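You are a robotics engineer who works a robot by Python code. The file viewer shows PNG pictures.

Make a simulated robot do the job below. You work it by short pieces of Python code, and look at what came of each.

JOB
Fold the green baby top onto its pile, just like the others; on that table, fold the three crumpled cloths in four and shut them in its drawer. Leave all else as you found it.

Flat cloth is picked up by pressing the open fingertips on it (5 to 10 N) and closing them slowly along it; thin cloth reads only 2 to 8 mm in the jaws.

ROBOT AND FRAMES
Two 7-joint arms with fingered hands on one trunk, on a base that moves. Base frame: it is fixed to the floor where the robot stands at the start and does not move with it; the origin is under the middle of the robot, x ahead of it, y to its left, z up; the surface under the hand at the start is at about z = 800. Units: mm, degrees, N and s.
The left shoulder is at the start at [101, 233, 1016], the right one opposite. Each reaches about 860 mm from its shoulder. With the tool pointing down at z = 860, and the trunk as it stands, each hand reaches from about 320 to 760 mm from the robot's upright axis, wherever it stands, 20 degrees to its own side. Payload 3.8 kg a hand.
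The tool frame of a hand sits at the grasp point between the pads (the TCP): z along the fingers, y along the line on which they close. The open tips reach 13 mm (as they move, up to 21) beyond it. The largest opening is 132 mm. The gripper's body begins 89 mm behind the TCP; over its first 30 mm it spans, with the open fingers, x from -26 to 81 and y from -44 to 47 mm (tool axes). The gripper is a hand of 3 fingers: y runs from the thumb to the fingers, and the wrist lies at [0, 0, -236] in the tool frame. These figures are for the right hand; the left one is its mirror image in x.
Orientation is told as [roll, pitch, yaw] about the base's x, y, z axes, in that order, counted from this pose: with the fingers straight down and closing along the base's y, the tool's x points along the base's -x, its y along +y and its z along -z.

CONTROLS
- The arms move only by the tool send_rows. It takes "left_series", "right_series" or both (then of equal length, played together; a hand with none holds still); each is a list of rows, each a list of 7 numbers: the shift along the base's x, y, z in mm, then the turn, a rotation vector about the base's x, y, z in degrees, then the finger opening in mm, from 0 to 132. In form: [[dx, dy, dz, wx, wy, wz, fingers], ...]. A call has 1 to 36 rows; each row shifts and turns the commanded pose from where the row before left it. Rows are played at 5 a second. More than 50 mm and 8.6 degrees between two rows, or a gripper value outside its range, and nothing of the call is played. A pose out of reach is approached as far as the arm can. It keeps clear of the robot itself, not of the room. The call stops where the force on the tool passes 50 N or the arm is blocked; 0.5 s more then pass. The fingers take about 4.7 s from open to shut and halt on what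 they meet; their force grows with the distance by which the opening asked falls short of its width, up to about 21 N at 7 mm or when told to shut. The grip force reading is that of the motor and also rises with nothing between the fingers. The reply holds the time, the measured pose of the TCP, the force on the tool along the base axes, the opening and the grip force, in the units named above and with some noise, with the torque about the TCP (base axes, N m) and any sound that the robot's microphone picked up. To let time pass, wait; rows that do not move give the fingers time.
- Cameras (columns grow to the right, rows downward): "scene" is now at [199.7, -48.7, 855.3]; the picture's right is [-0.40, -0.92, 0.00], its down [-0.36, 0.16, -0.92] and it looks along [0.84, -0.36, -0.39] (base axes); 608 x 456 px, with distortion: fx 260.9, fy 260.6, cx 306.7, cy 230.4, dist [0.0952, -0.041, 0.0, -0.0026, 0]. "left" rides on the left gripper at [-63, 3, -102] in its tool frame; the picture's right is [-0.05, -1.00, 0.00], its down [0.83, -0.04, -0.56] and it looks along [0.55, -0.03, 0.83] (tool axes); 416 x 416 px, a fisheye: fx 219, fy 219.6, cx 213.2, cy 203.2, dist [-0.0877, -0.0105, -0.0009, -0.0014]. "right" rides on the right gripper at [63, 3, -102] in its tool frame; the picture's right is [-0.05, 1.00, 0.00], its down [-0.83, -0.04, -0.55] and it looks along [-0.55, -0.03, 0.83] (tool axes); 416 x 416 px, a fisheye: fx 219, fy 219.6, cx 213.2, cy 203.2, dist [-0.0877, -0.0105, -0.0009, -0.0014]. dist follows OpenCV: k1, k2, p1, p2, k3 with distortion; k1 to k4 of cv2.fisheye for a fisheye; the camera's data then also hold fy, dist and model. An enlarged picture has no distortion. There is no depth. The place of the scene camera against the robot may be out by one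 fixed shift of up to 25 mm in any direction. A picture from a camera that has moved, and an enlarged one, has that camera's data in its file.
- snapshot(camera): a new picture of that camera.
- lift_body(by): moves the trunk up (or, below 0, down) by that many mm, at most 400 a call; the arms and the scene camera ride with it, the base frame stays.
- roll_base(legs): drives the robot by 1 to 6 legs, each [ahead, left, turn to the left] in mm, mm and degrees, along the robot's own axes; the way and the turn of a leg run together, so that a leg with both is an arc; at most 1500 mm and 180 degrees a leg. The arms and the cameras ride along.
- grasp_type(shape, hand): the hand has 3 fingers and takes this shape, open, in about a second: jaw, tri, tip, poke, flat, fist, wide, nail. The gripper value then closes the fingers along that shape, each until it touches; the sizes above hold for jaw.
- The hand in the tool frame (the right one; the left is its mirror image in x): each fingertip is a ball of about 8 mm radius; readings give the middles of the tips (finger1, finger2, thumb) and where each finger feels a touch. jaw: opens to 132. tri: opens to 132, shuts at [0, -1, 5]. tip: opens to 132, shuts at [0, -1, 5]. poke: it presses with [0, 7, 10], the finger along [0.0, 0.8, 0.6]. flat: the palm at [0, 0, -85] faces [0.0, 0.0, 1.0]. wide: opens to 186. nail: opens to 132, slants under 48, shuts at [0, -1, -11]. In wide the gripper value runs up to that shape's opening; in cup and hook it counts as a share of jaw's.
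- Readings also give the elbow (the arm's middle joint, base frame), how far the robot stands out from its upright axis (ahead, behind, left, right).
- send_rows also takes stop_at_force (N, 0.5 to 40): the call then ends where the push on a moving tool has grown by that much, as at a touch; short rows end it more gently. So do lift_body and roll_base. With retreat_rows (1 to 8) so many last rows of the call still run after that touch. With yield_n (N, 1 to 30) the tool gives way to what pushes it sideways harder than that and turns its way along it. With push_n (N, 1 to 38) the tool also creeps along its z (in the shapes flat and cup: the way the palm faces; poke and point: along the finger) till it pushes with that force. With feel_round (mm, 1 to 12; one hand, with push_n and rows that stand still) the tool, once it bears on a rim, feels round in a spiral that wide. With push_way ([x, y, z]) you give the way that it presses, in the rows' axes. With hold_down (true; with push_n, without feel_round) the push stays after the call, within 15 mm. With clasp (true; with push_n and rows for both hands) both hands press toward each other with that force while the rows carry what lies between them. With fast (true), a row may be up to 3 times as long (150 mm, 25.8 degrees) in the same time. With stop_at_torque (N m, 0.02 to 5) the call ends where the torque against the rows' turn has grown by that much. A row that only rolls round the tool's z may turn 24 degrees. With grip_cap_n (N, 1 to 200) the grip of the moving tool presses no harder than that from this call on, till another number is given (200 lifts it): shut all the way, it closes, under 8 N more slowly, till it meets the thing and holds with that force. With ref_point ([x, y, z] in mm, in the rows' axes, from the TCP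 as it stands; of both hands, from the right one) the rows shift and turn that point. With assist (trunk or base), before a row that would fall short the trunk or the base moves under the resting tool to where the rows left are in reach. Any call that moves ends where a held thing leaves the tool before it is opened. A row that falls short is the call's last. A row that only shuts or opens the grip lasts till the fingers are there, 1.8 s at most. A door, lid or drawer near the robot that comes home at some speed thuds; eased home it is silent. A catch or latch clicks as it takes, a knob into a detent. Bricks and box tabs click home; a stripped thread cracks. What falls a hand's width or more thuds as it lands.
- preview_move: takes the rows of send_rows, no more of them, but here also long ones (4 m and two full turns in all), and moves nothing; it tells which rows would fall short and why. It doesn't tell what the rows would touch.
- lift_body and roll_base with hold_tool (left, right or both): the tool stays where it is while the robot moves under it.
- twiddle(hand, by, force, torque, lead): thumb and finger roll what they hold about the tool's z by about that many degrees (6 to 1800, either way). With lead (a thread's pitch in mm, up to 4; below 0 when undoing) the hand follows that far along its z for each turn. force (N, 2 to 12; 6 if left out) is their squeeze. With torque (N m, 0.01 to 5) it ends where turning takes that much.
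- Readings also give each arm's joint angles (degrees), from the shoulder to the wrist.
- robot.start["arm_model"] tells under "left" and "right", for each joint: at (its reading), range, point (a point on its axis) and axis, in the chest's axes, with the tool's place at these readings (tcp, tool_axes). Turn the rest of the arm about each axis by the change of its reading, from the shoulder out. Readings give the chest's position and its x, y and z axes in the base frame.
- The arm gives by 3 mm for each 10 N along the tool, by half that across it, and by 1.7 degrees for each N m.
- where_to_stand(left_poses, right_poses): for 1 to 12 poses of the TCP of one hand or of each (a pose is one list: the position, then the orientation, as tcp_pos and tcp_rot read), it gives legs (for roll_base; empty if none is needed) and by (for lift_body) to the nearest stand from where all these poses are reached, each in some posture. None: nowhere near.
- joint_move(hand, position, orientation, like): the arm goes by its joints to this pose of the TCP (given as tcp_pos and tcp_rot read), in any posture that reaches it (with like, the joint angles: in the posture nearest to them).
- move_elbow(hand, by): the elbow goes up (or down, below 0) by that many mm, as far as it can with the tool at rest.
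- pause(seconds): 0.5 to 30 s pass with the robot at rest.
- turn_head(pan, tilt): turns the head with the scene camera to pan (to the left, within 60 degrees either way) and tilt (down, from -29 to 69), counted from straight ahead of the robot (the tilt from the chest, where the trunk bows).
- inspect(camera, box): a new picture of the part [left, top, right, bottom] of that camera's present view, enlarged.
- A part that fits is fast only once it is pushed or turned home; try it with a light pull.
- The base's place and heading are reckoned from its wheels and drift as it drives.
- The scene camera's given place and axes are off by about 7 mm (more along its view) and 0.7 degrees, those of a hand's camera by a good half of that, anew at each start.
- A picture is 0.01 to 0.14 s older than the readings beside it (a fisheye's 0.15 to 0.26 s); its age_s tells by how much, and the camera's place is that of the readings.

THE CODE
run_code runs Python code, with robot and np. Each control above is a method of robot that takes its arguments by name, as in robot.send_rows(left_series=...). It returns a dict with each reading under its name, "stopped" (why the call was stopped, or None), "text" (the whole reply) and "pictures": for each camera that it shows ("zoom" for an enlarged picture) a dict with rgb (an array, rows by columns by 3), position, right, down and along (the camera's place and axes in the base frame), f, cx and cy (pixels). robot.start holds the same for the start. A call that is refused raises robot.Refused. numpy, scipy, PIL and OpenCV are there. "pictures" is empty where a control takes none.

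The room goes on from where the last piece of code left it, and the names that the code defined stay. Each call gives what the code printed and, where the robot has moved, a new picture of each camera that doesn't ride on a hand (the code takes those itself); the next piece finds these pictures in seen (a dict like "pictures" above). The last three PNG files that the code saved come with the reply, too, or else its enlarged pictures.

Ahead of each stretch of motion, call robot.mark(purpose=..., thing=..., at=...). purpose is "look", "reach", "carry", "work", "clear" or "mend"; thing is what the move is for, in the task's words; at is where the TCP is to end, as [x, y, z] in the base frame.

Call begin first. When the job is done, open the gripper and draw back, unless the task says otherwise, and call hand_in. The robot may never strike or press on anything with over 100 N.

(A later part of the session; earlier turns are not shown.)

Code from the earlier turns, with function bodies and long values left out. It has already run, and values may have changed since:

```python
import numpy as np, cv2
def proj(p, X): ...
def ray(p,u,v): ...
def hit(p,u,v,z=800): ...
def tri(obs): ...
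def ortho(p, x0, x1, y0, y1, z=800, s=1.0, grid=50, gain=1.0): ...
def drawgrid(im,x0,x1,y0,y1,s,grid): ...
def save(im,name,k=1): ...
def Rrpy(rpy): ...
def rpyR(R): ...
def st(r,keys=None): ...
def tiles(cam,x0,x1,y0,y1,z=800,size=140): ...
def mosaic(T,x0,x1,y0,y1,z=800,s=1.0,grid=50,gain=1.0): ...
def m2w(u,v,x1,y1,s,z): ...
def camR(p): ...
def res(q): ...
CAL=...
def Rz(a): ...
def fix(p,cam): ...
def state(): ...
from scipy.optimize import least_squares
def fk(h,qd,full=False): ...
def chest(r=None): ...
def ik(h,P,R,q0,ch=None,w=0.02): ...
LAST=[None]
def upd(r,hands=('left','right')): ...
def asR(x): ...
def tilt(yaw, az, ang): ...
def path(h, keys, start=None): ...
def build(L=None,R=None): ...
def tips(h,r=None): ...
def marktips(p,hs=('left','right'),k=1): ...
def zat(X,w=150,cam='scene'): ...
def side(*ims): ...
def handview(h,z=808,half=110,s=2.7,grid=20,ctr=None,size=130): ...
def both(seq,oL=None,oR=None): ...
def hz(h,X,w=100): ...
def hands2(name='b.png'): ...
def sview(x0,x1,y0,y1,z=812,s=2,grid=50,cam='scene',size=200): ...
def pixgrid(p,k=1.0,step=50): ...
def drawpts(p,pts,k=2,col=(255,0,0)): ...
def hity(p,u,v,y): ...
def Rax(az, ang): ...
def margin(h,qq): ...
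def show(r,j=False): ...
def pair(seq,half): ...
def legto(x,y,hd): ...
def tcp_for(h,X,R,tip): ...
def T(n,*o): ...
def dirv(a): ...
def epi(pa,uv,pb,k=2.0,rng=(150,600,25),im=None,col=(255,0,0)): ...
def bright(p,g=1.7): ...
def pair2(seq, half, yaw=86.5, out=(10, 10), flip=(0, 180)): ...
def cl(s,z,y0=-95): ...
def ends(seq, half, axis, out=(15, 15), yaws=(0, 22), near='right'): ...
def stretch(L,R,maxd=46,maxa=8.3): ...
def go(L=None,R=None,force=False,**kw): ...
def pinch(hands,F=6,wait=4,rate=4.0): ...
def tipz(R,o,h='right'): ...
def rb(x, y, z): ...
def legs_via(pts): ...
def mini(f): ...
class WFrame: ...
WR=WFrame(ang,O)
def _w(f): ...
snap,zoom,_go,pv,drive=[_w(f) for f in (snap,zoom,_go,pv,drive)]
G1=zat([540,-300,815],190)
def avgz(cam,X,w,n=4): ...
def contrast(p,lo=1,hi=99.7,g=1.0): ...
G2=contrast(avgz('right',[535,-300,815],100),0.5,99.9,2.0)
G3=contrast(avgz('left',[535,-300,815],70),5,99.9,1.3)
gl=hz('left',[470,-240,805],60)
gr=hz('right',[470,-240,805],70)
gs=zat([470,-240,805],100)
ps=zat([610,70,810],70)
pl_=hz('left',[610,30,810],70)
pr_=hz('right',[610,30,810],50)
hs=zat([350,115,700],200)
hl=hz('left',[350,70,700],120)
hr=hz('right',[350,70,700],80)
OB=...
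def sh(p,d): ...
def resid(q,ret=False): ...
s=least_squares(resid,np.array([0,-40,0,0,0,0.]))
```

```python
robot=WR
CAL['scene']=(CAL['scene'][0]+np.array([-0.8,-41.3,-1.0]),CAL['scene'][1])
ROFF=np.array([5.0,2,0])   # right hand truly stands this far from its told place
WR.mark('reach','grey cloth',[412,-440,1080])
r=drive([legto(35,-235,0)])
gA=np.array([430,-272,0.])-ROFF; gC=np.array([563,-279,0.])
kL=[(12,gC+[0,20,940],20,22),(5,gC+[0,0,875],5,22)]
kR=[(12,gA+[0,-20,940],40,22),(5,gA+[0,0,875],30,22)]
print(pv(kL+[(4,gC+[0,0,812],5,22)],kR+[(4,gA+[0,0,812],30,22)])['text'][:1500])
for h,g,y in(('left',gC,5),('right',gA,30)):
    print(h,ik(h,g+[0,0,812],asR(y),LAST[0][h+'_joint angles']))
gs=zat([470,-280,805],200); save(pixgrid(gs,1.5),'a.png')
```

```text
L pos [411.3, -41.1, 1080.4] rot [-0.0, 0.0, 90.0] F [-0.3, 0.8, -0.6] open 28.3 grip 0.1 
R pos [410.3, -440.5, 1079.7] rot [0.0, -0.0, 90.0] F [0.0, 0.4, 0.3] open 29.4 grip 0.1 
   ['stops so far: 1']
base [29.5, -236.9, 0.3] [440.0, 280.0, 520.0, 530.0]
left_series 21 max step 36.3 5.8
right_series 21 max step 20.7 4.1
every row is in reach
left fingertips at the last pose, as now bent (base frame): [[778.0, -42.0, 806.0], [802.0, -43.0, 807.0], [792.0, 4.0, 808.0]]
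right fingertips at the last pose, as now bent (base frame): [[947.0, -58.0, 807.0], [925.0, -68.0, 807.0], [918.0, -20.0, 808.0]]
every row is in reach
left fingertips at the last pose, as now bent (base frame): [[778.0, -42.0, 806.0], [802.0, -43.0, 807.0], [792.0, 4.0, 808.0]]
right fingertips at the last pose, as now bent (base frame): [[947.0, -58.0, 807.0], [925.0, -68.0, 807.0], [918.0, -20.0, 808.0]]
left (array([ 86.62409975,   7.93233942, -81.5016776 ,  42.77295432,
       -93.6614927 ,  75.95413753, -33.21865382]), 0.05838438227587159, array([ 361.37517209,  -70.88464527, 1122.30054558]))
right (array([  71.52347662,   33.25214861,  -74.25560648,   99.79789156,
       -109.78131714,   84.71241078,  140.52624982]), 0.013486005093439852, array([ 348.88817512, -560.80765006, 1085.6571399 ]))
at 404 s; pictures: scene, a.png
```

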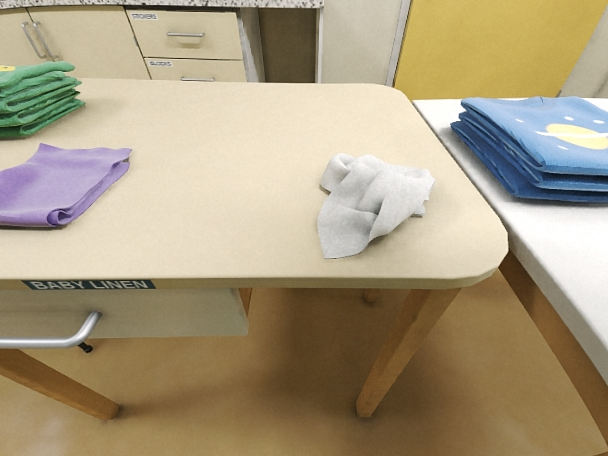

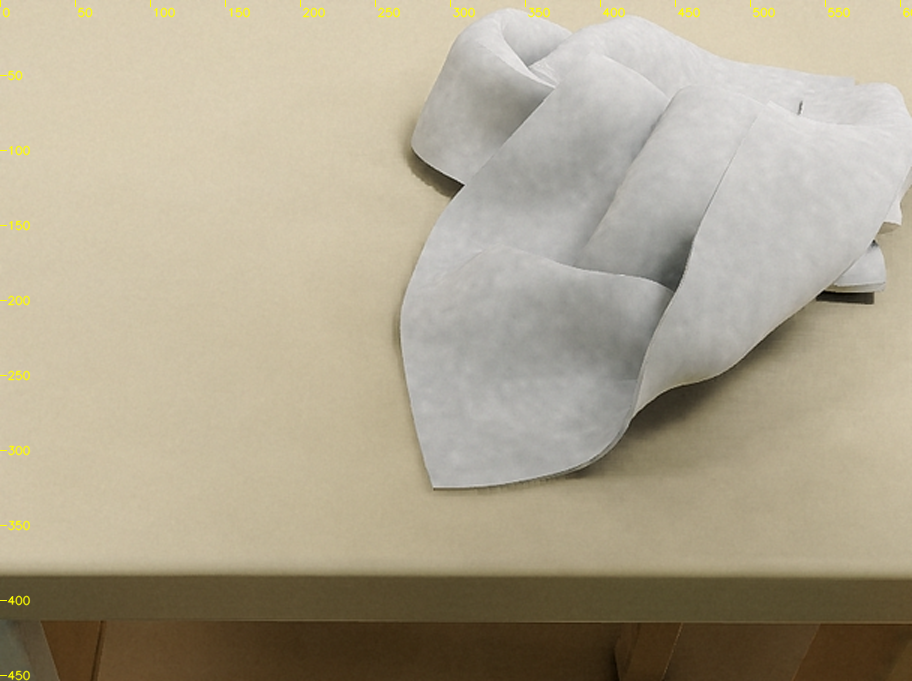

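```python
robot=WR
A=hit(gs,289,325,804.5); C=hit(gs,274.5,97,804); print(A.round(1),C.round(1))
gA=A*[1,1,0]+[8,-3,0]-ROFF; gC=C*[1,1,0]+[-3,-8,0]
WR.mark('reach','grey cloth, two neighbouring corners',gA+[0,0,812])
kL=[(9,gC+[0,30,950],20,22),(4,gC+[0,0,872],5,22)]
kR=[(9,gA+[0,-25,940],40,22),(4,gA+[0,0,850],30,22)]
r=go(kL,kR,j=True)
save(side(handview('left',z=806,half=80,s=3.5),handview('right',z=805,half=80,s=3.5)),'a.png')
save(side(hz('left',C,130),bright(hz('right',A,130),1.4)),'b.png',1.5)
```

```text
[ 422.6 -271.2  804.5] [ 559.7 -270.3  804. ]
L pos [557.3, -278.7, 872.0] rot [0.0, -0.0, 5.0] F [-0.2, 0.4, -0.5] open 22.2 grip 0.2 q [89, 13, -76, 53, -95, 83, -28]
R pos [425.1, -276.8, 850.3] rot [-0.0, 0.0, 30.0] F [0.2, 0.4, 0.4] open 21.1 grip 0.1 q [82, 37, -81, 103, -101, 80, 143]
   ['stops so far: 1']
at 408 s; pictures: scene, a.png, b.png
```

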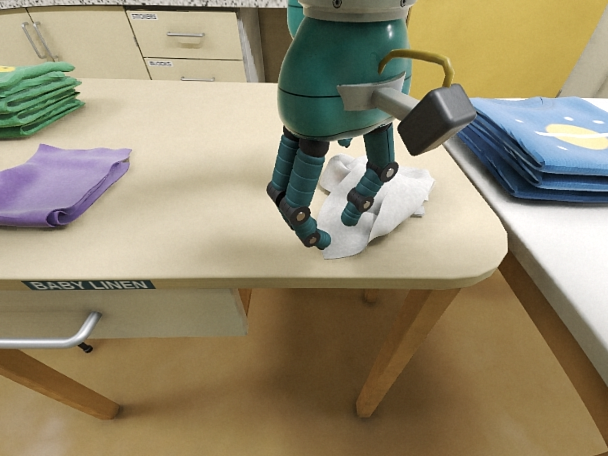

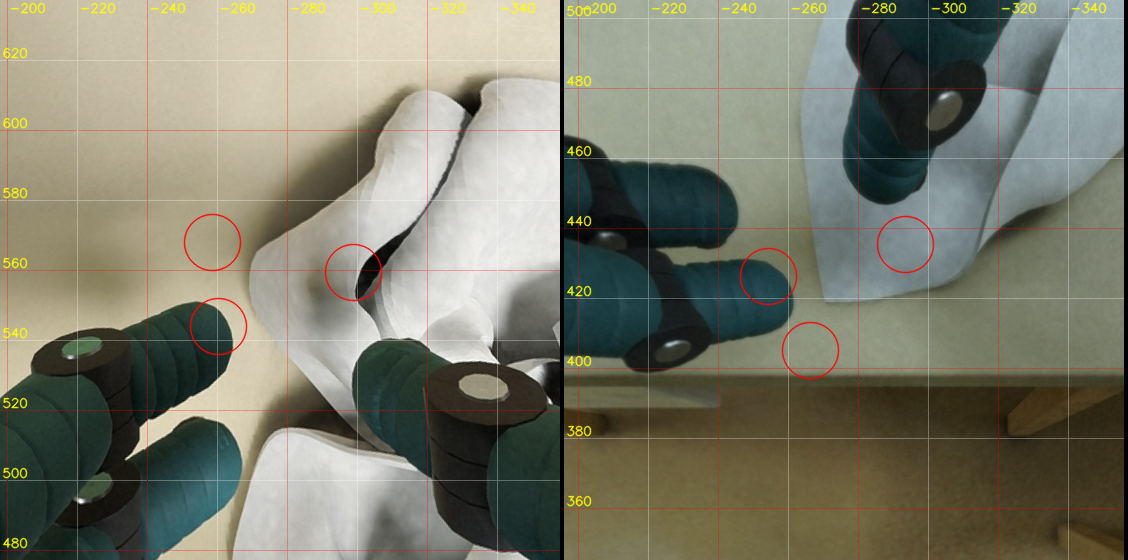

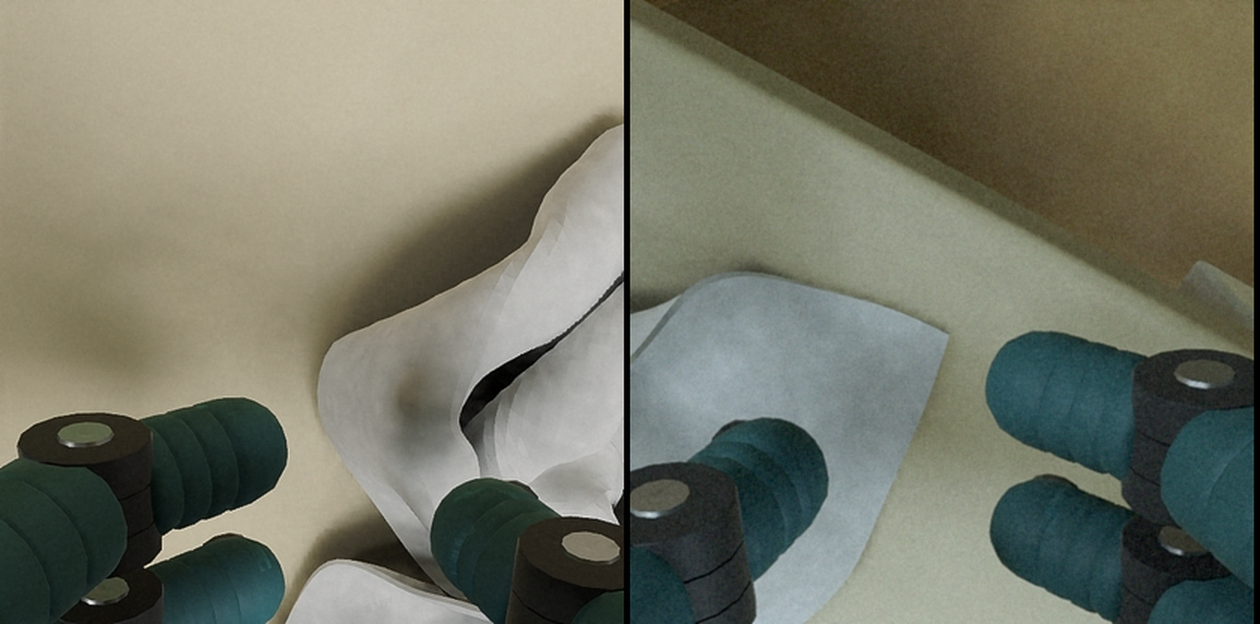

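```python
robot=WR
a=contrast(avgz('left',[570,-290,815],85,5),1,99.9,1.0)
b=contrast(avgz('right',[555,-280,810],50,5),1,99.9,1.0)
save(side(pixgrid(a,2),pixgrid(b,2)),'a.png')
save(side(G1['rgb'][100:280,100:300],G3['rgb'][100:280,150:360]),'b.png',4)
```

```text
at 408 s; pictures: a.png, b.png
```

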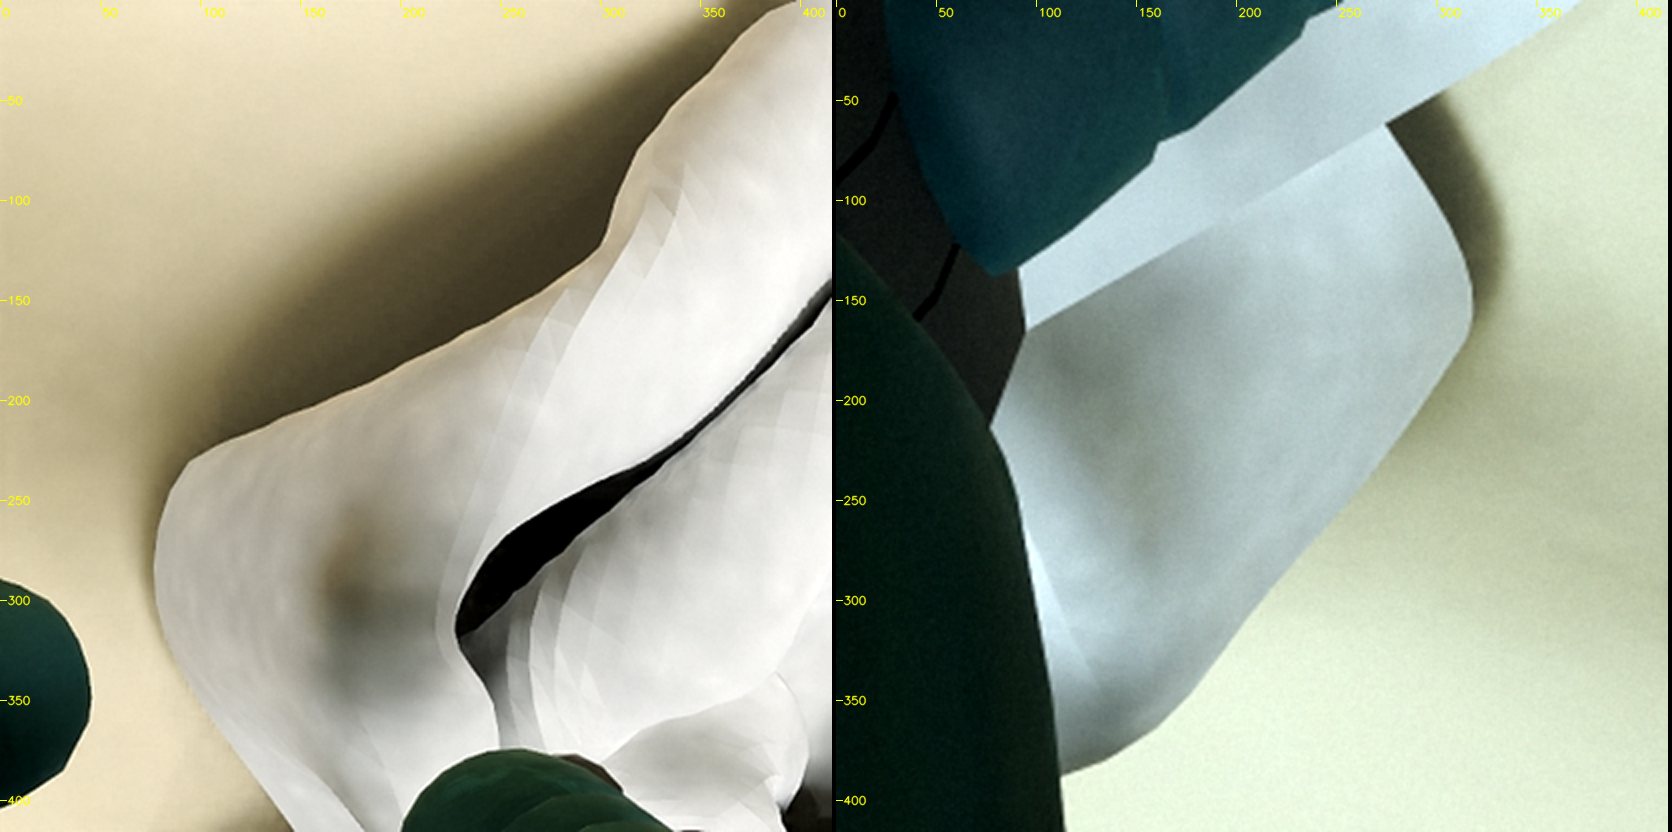

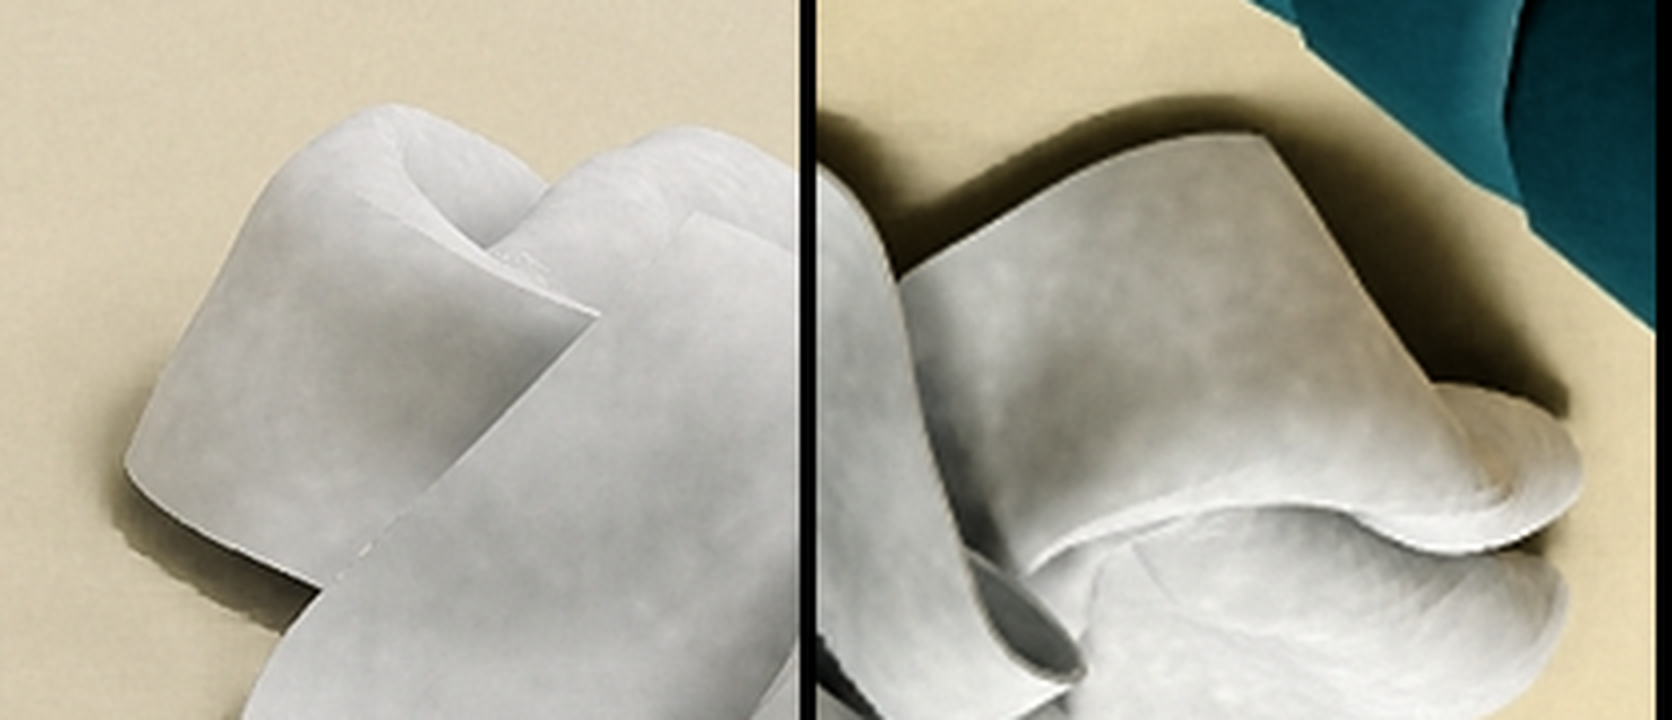

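```python
robot=WR
gA=np.array([429,-276.5,0])
RL0=Rax(-50,55)@asR(40)
print(ik('left',np.array([400,-90,1000.]),RL0,LAST[0]['left_joint angles']))
WR.mark('reach','grey cloth corner',gA+[0,0,812])
r=go([(3,[550,-250,920],None,30),(6,[420,-90,1000],RL0,50)],[(5,gA+[0,0,816],30,22),(4,None,None,None)],j=True)
WR.mark('work','pinch the grey cloth corner',gA+[0,0,812])
r=pinch(['right'],6)
save(side(bright(zoom('right',[110,70,310,270]),1.4),zat(gA+[0,0,815],150)),'a.png',1.4)
```

```text
(array([ 1.45004878e+01,  4.48006474e+01,  4.15687200e-02,  1.41000000e+02,
       -1.13136352e+02,  7.38119045e+01, -1.75321209e+00]), 11.127833924240651, array([110.10314447, 227.97309307, 958.09128874]))
L pos [419.3, -89.4, 999.7] rot [-55.0, -0.0, 40.0] F [-0.6, 0.0, -1.4] open 49.6 grip 0.0 q [41, 88, -45, 142, -124, 30, 30]
R pos [429.5, -276.3, 816.2] rot [-0.0, -0.0, 30.0] F [0.1, 0.5, 0.0] open 21.1 grip 0.0 q [78, 35, -82, 100, -104, 77, 142]
   ['stops so far: 1']
L pos [419.3, -89.4, 999.5] rot [-55.0, -0.0, 40.0] F [-0.7, 0.0, -1.5] open 49.6 grip 0.1 
R pos [429.2, -275.2, 812.0] rot [0.0, -0.0, 30.0] F [0.2, 0.4, 6.9] open 4.4 grip 20.6 
   ['right_touch: [-, [-7.2, 6.2, 12.4], -]', 'stops so far: 1']
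at 414 s; pictures: scene, a.png
```

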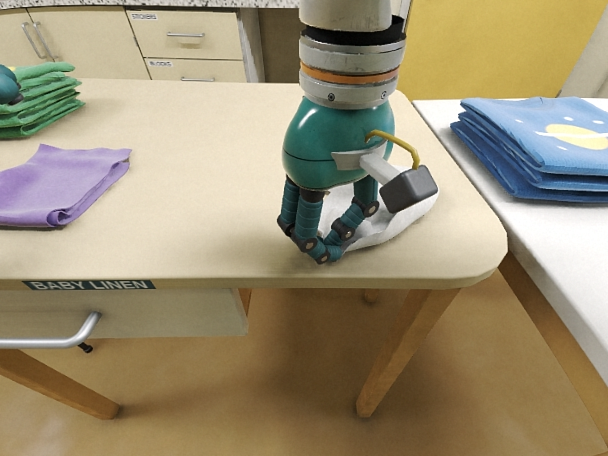

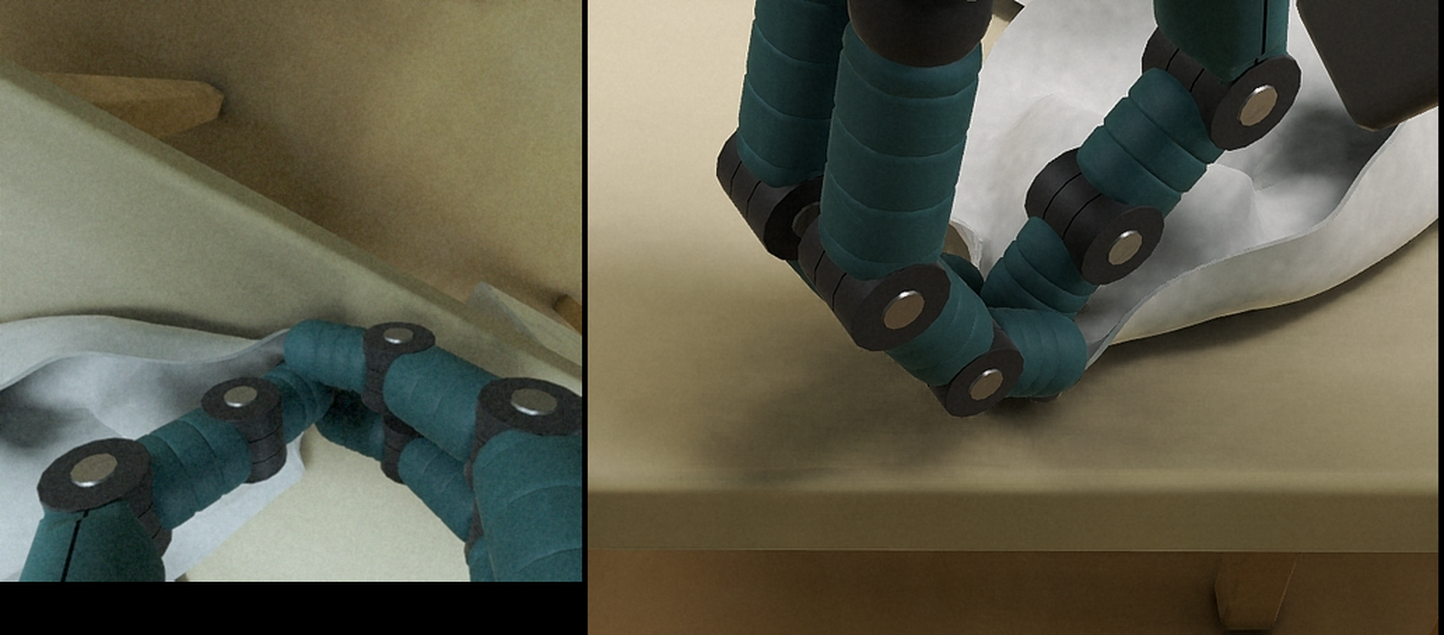

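```python
robot=WR
WR.mark('work','lift the grey cloth by its corner to let it hang',[490,-310,1180])
r=go(None,[(3,[434,-278,845],None,0),(4,[465,-295,960],50,0)],j=True)
save(side(bright(zoom('right',[110,70,310,270]),1.4),zat([470,-300,900],260)),'a.png',1.4)
```

```text
STOPPED: stopped in row 4 (right hand): the held thing left the tool; the commanded pose is now the measured one
L pos [419.4, -89.6, 1000.9] rot [-55.0, -0.0, 40.0] F [-0.7, -0.2, -1.3] open 49.6 grip 0.1 q [41, 88, -45, 142, -124, 30, 30]
R pos [435.0, -279.3, 849.2] rot [0.0, -1.0, 31.0] F [0.2, 0.3, 0.3] open 0.0 grip 20.7 q [81, 37, -80, 102, -101, 80, 141]
   ['stops so far: 1', 'stopped in row 4 (right hand): the held thing left the tool; the commanded pose is now the measured one']
at 415 s; pictures: scene, a.png
```

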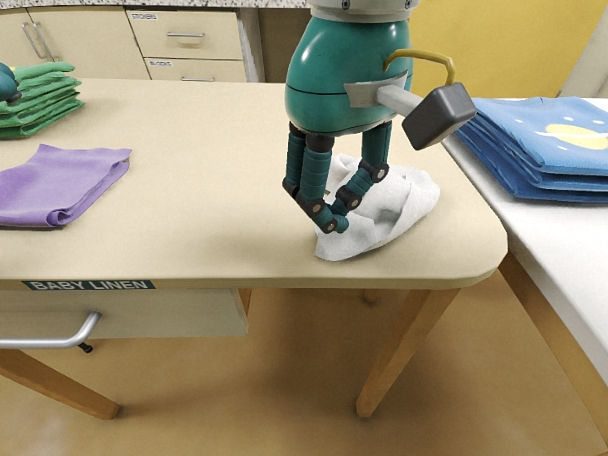

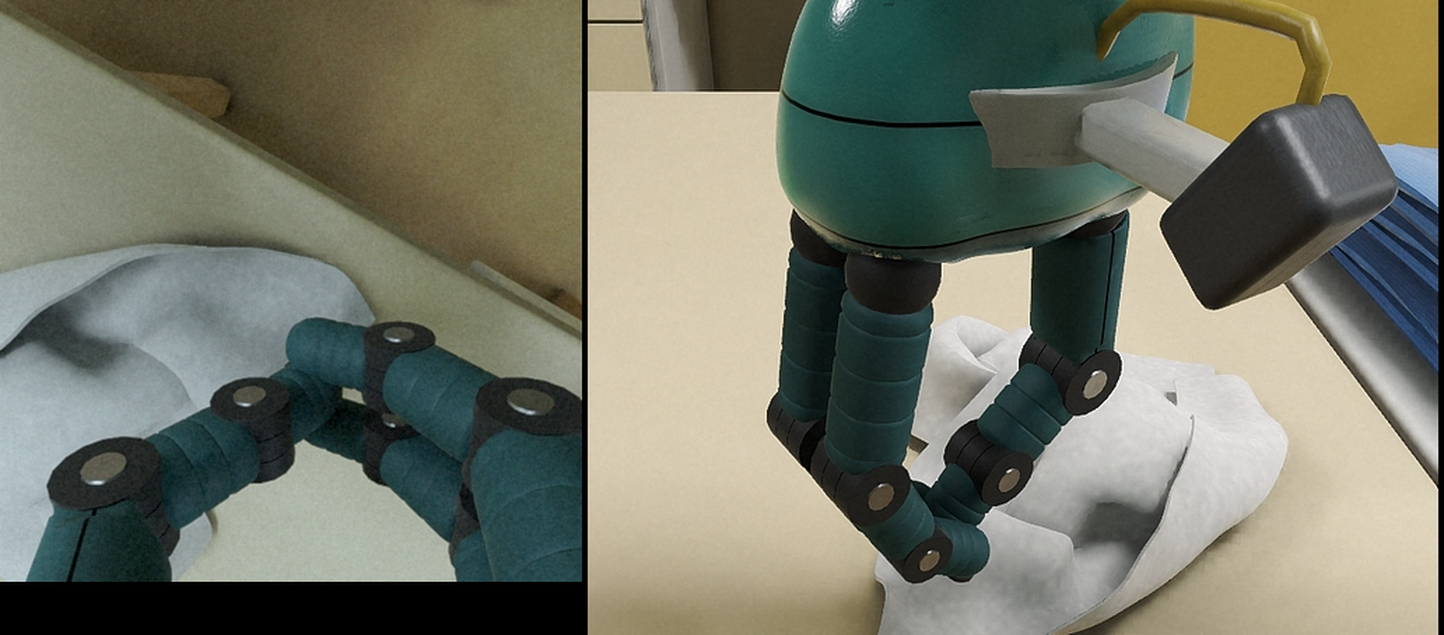

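```python
robot=WR
save(side(sview(390,560,-400,-220,z=804,s=4,grid=20,size=100),handview('right',z=805,half=85,s=4)),'a.png')
save(side(hz('left',[450,-290,805],120),zat([440,-290,805],100)),'b.png',1.5)
```

```text
at 415 s; pictures: a.png, b.png
```

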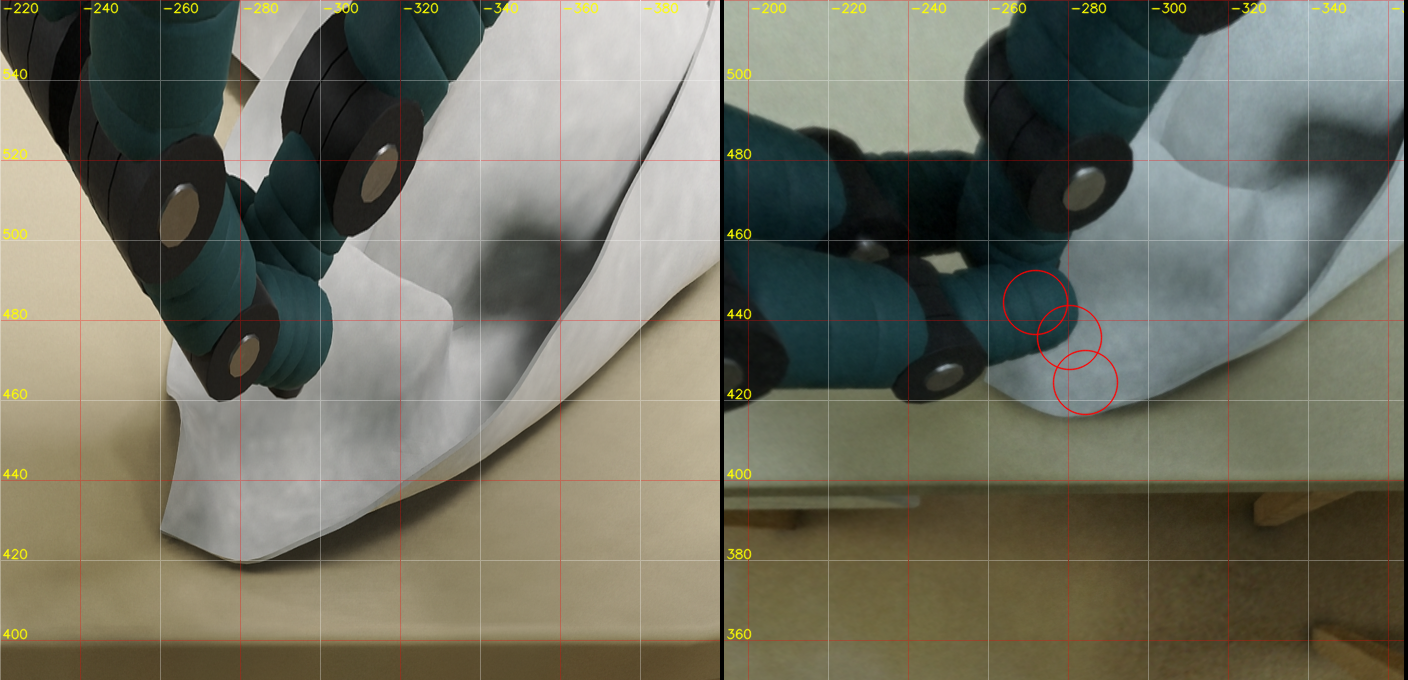

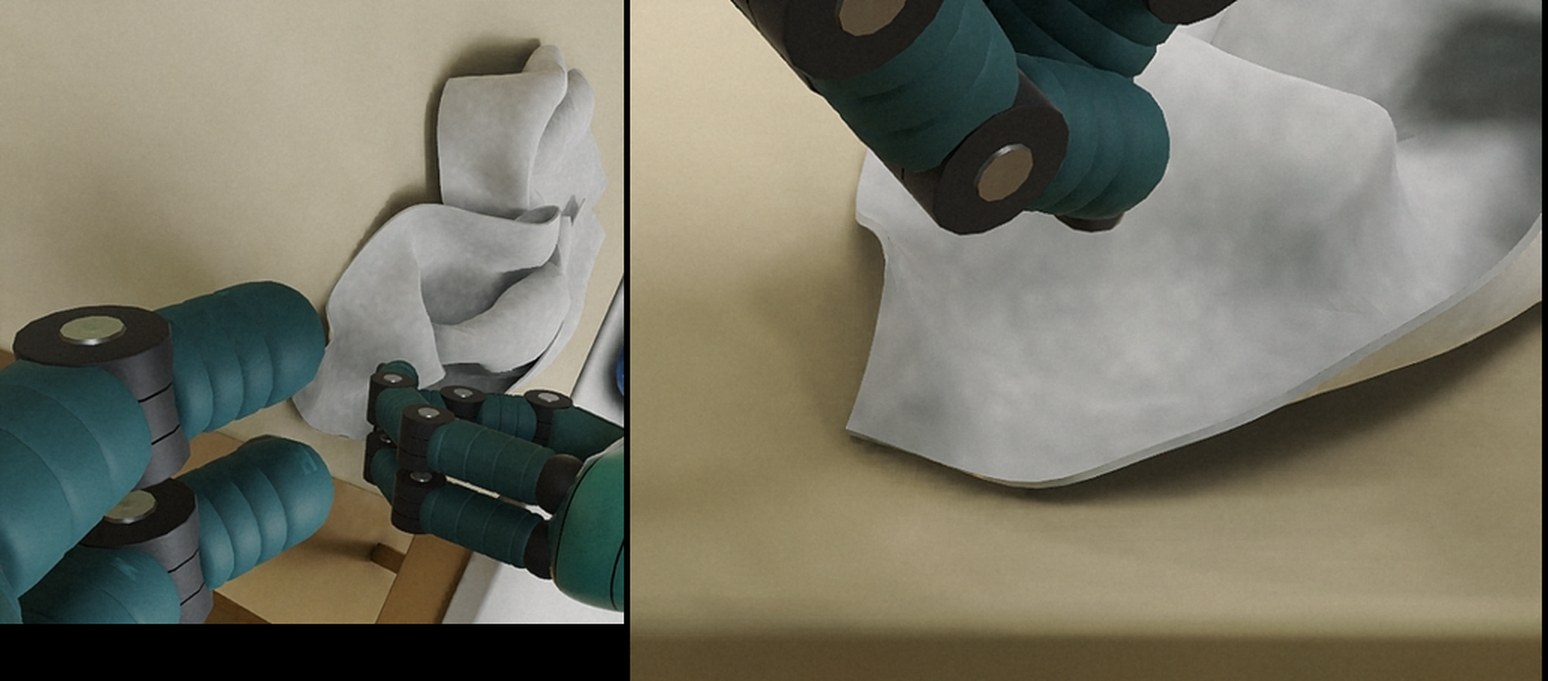

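```python
robot=WR
gA=np.array([445,-291.5,0])
WR.mark('mend','grey cloth corner',gA+[0,0,812])
r=go(None,[(4,gA+[0,0,832],15,26),(2,gA+[0,0,818],15,26)],j=True)
r=pinch(['right'],8)
save(side(bright(zoom('right',[110,70,310,270]),1.4),zat(gA+[0,0,815],150)),'a.png',1.4)
```

```text
L pos [419.4, -89.5, 1000.8] rot [-55.0, -0.0, 40.0] F [-0.8, -0.0, -1.2] open 49.6 grip 0.0 q [41, 88, -45, 142, -124, 30, 30]
R pos [445.7, -292.0, 818.4] rot [0.0, -0.0, 15.0] F [0.0, 0.4, 0.5] open 25.3 grip 0.0 q [77, 37, -80, 98, -104, 78, 153]
   ['stops so far: 1']
L pos [418.9, -89.4, 1000.9] rot [-55.0, -0.0, 40.0] F [-0.4, 0.2, -1.3] open 49.6 grip 0.1 
R pos [446.0, -291.2, 812.1] rot [0.0, -0.0, 15.0] F [-0.8, 1.1, 9.1] open 6.1 grip 21.0 
   ['stops so far: 1']
at 422 s; pictures: scene, a.png
```

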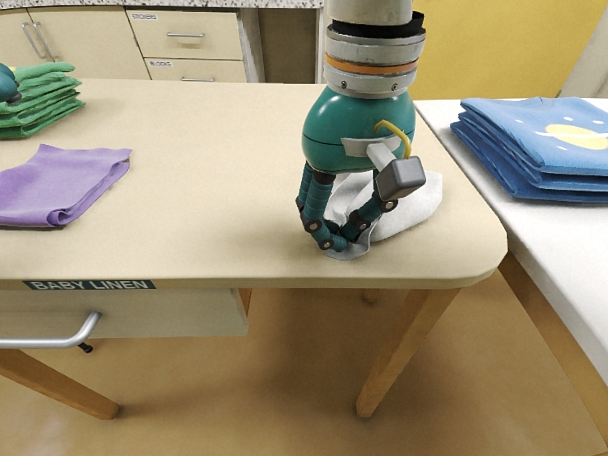

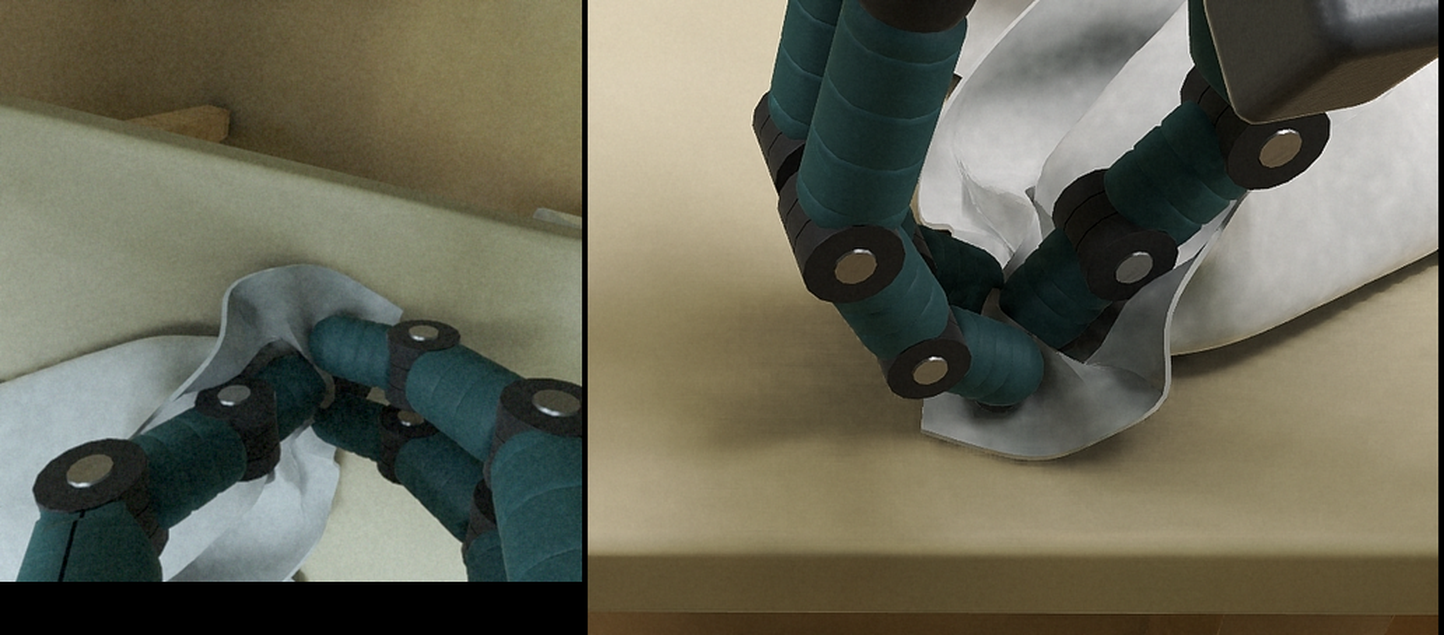

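```python
robot=WR
WR.mark('work','lift the grey cloth by its corner to let it hang',[490,-310,1180])
r=go(None,[(3,[448,-293,845],None,0),(4,[470,-305,990],50,0),(5,[490,-310,1170],80,0),(3,None,None,None)],j=True)
save(side(bright(zoom('right',[60,40,360,340]),1.4),snap('left')),'a.png',1.6)
```

```text
L pos [418.9, -89.2, 1002.6] rot [-55.0, -0.0, 40.0] F [-0.6, 0.1, -1.5] open 49.6 grip 0.1 q [42, 88, -45, 142, -124, 30, 30]
R pos [489.4, -311.3, 1166.3] rot [-0.0, 0.0, 80.0] F [0.0, 0.5, -0.3] open 1.3 grip 21.3 q [113, 46, -71, 84, -70, 103, 75]
   ['stops so far: 1']
at 428 s; pictures: scene, a.png
```

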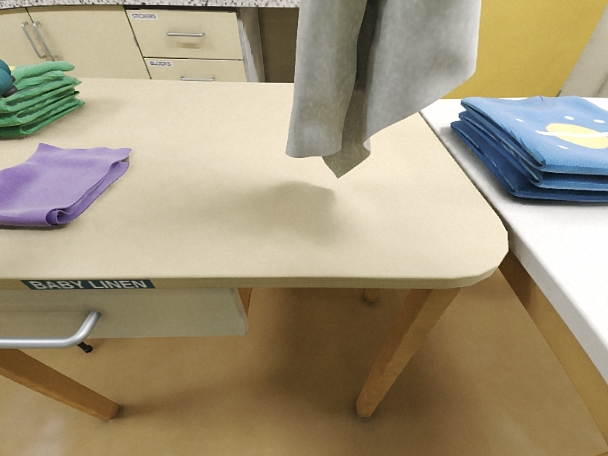

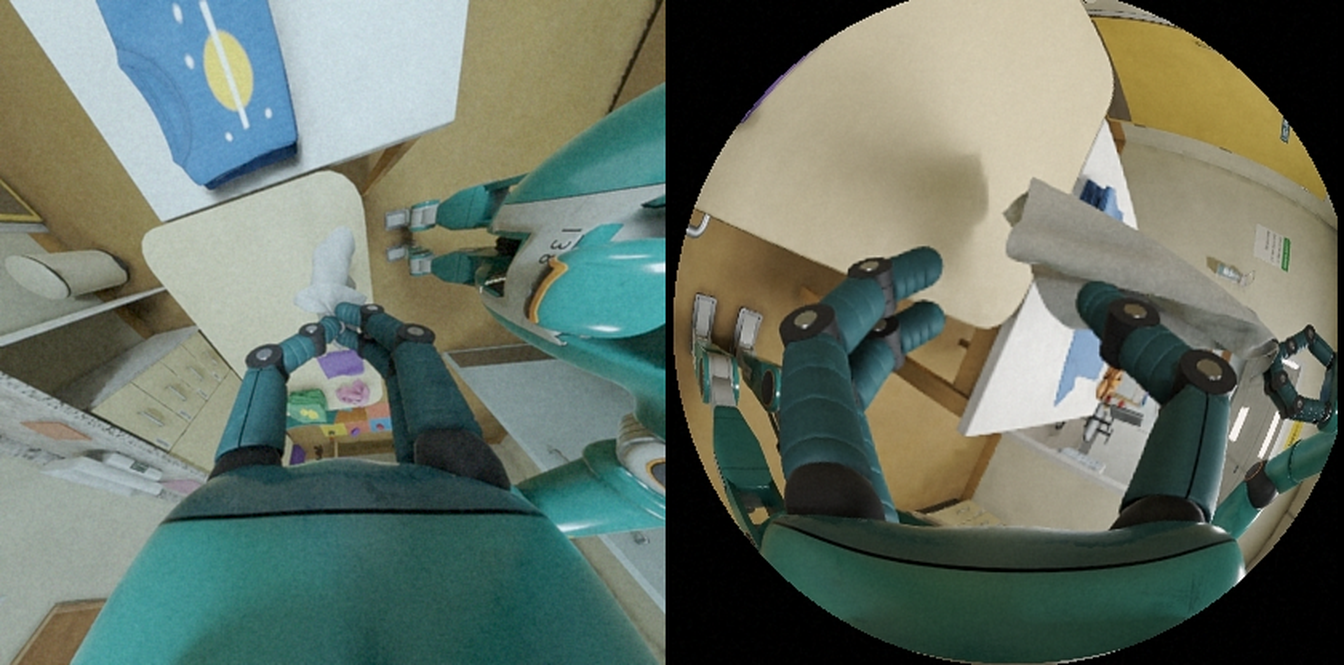

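```python
robot=WR
WR.mark('look','corners of the hanging grey cloth',LAST[0]['right_tcp_pos'])
r=WR.turn_head(pan=-8,tilt=15); upd(r)
S1=zat([480,-320,1000],520); L1=hz('left',[490,-310,930],150); R1=hz('right',[490,-320,1100],110)
save(pixgrid(S1,2),'a.png'); save(side(pixgrid(L1,2),pixgrid(contrast(R1),2)),'b.png')
```

```text
at 430 s; pictures: scene, a.png, b.png
```

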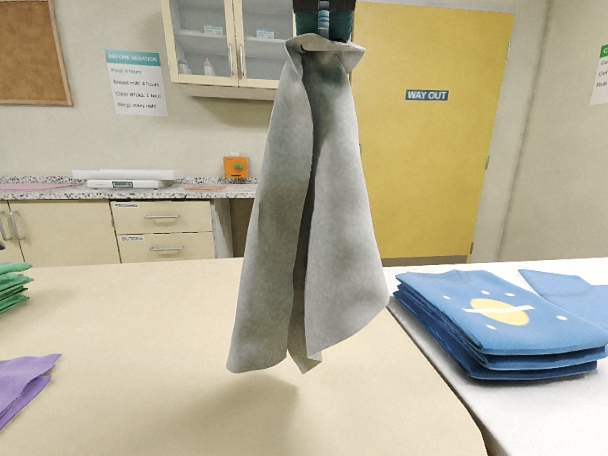

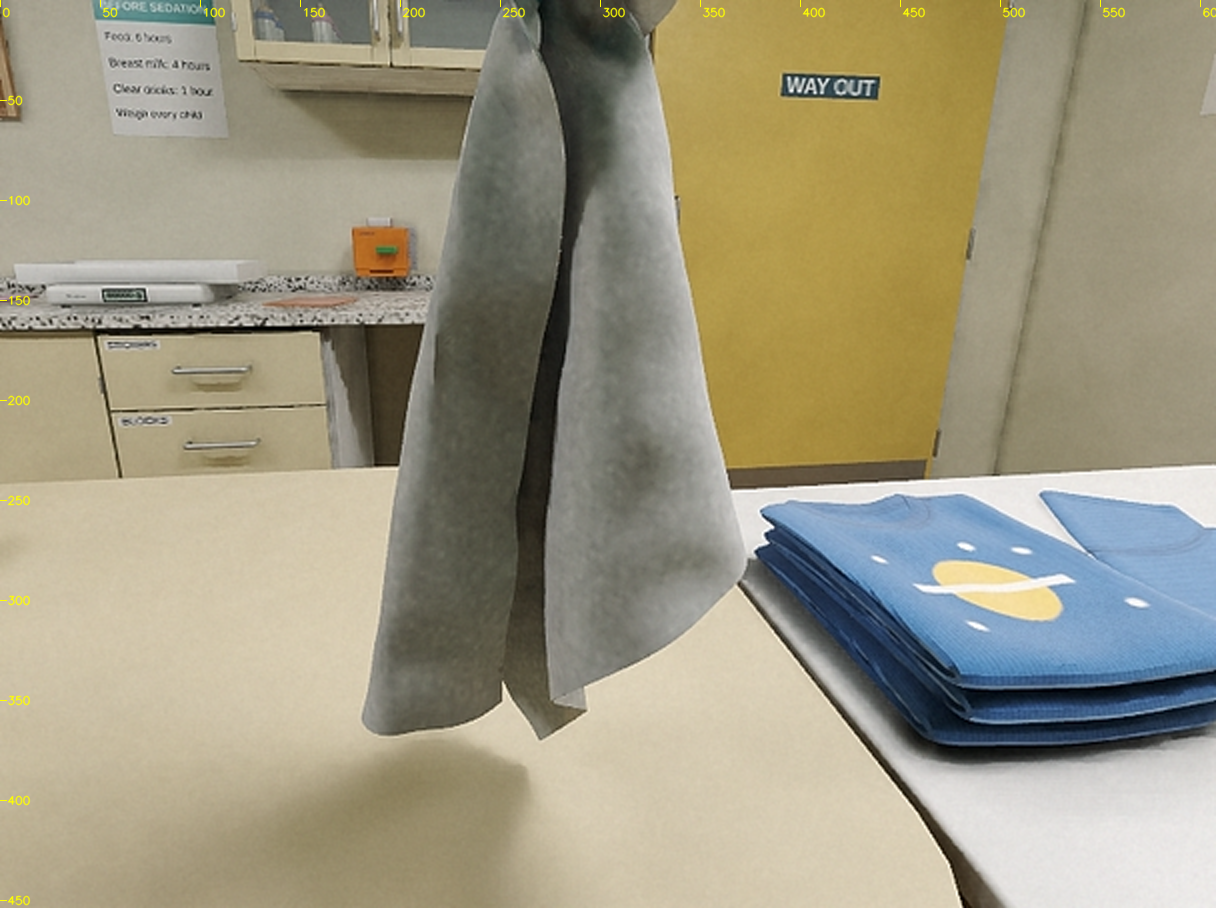

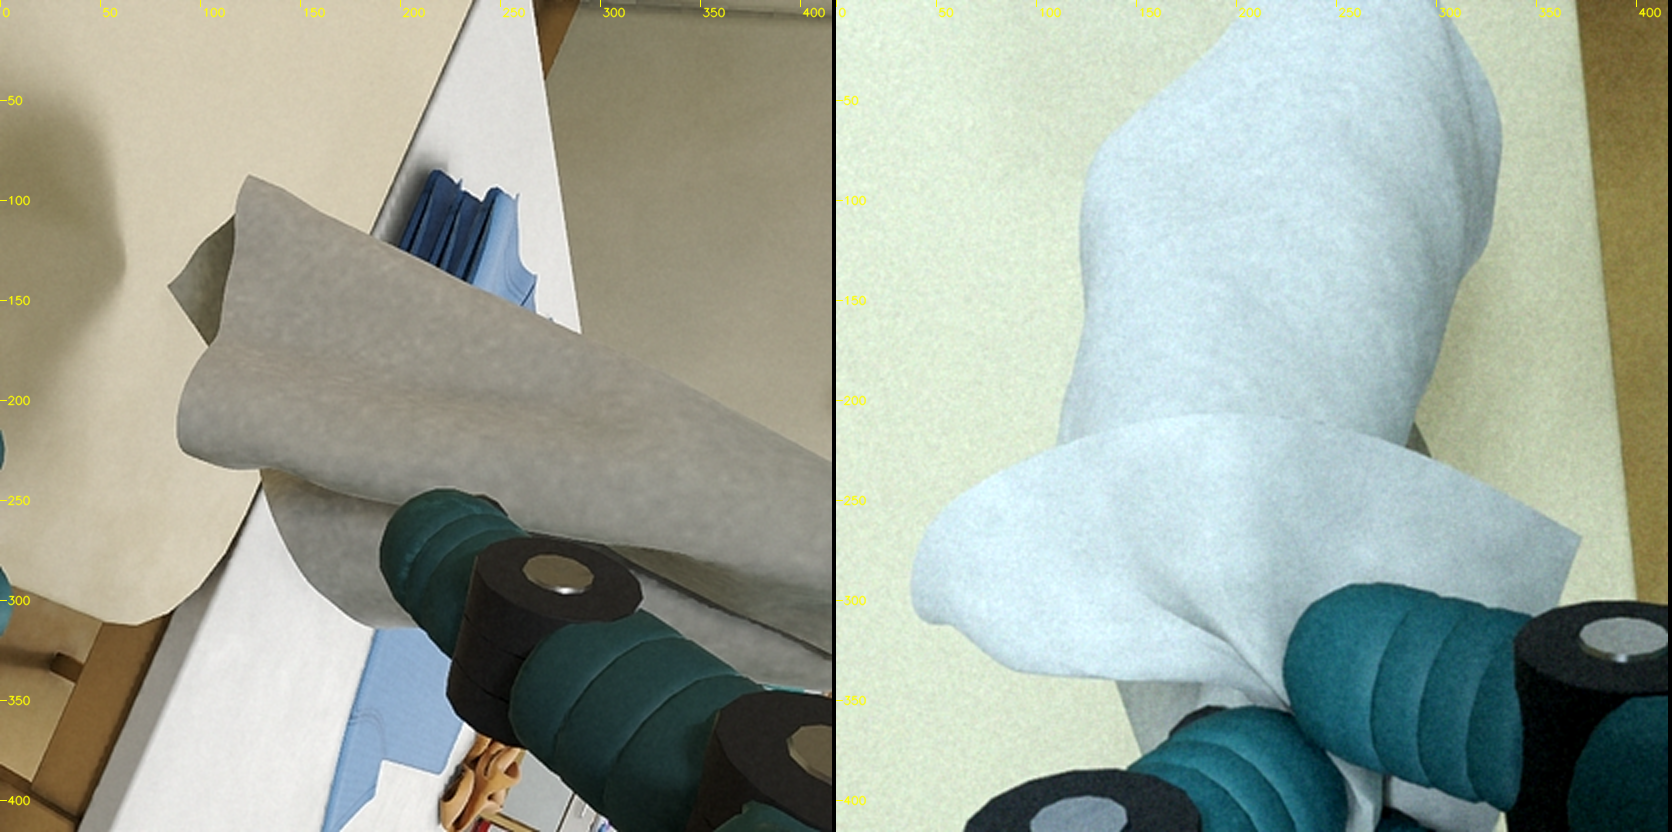

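```python
robot=WR
Xb=T('bottom',(S1,270,370),(L1,84,143))
S2=contrast(avgz('scene',[470,-290,900],200,3),0.2,99.9); L2=contrast(avgz('left',[470,-300,900],70,3),0.2,99.9); R2=contrast(avgz('right',[470,-330,900],80,3),0.2,99.9)
save(pixgrid(S2,2),'a.png'); save(side(pixgrid(L2,2),pixgrid(R2,2)),'b.png')
```

```text
bottom [ 536.4 -302.3  824.2] [0.5, 0.5]
at 430 s; pictures: a.png, b.png
```

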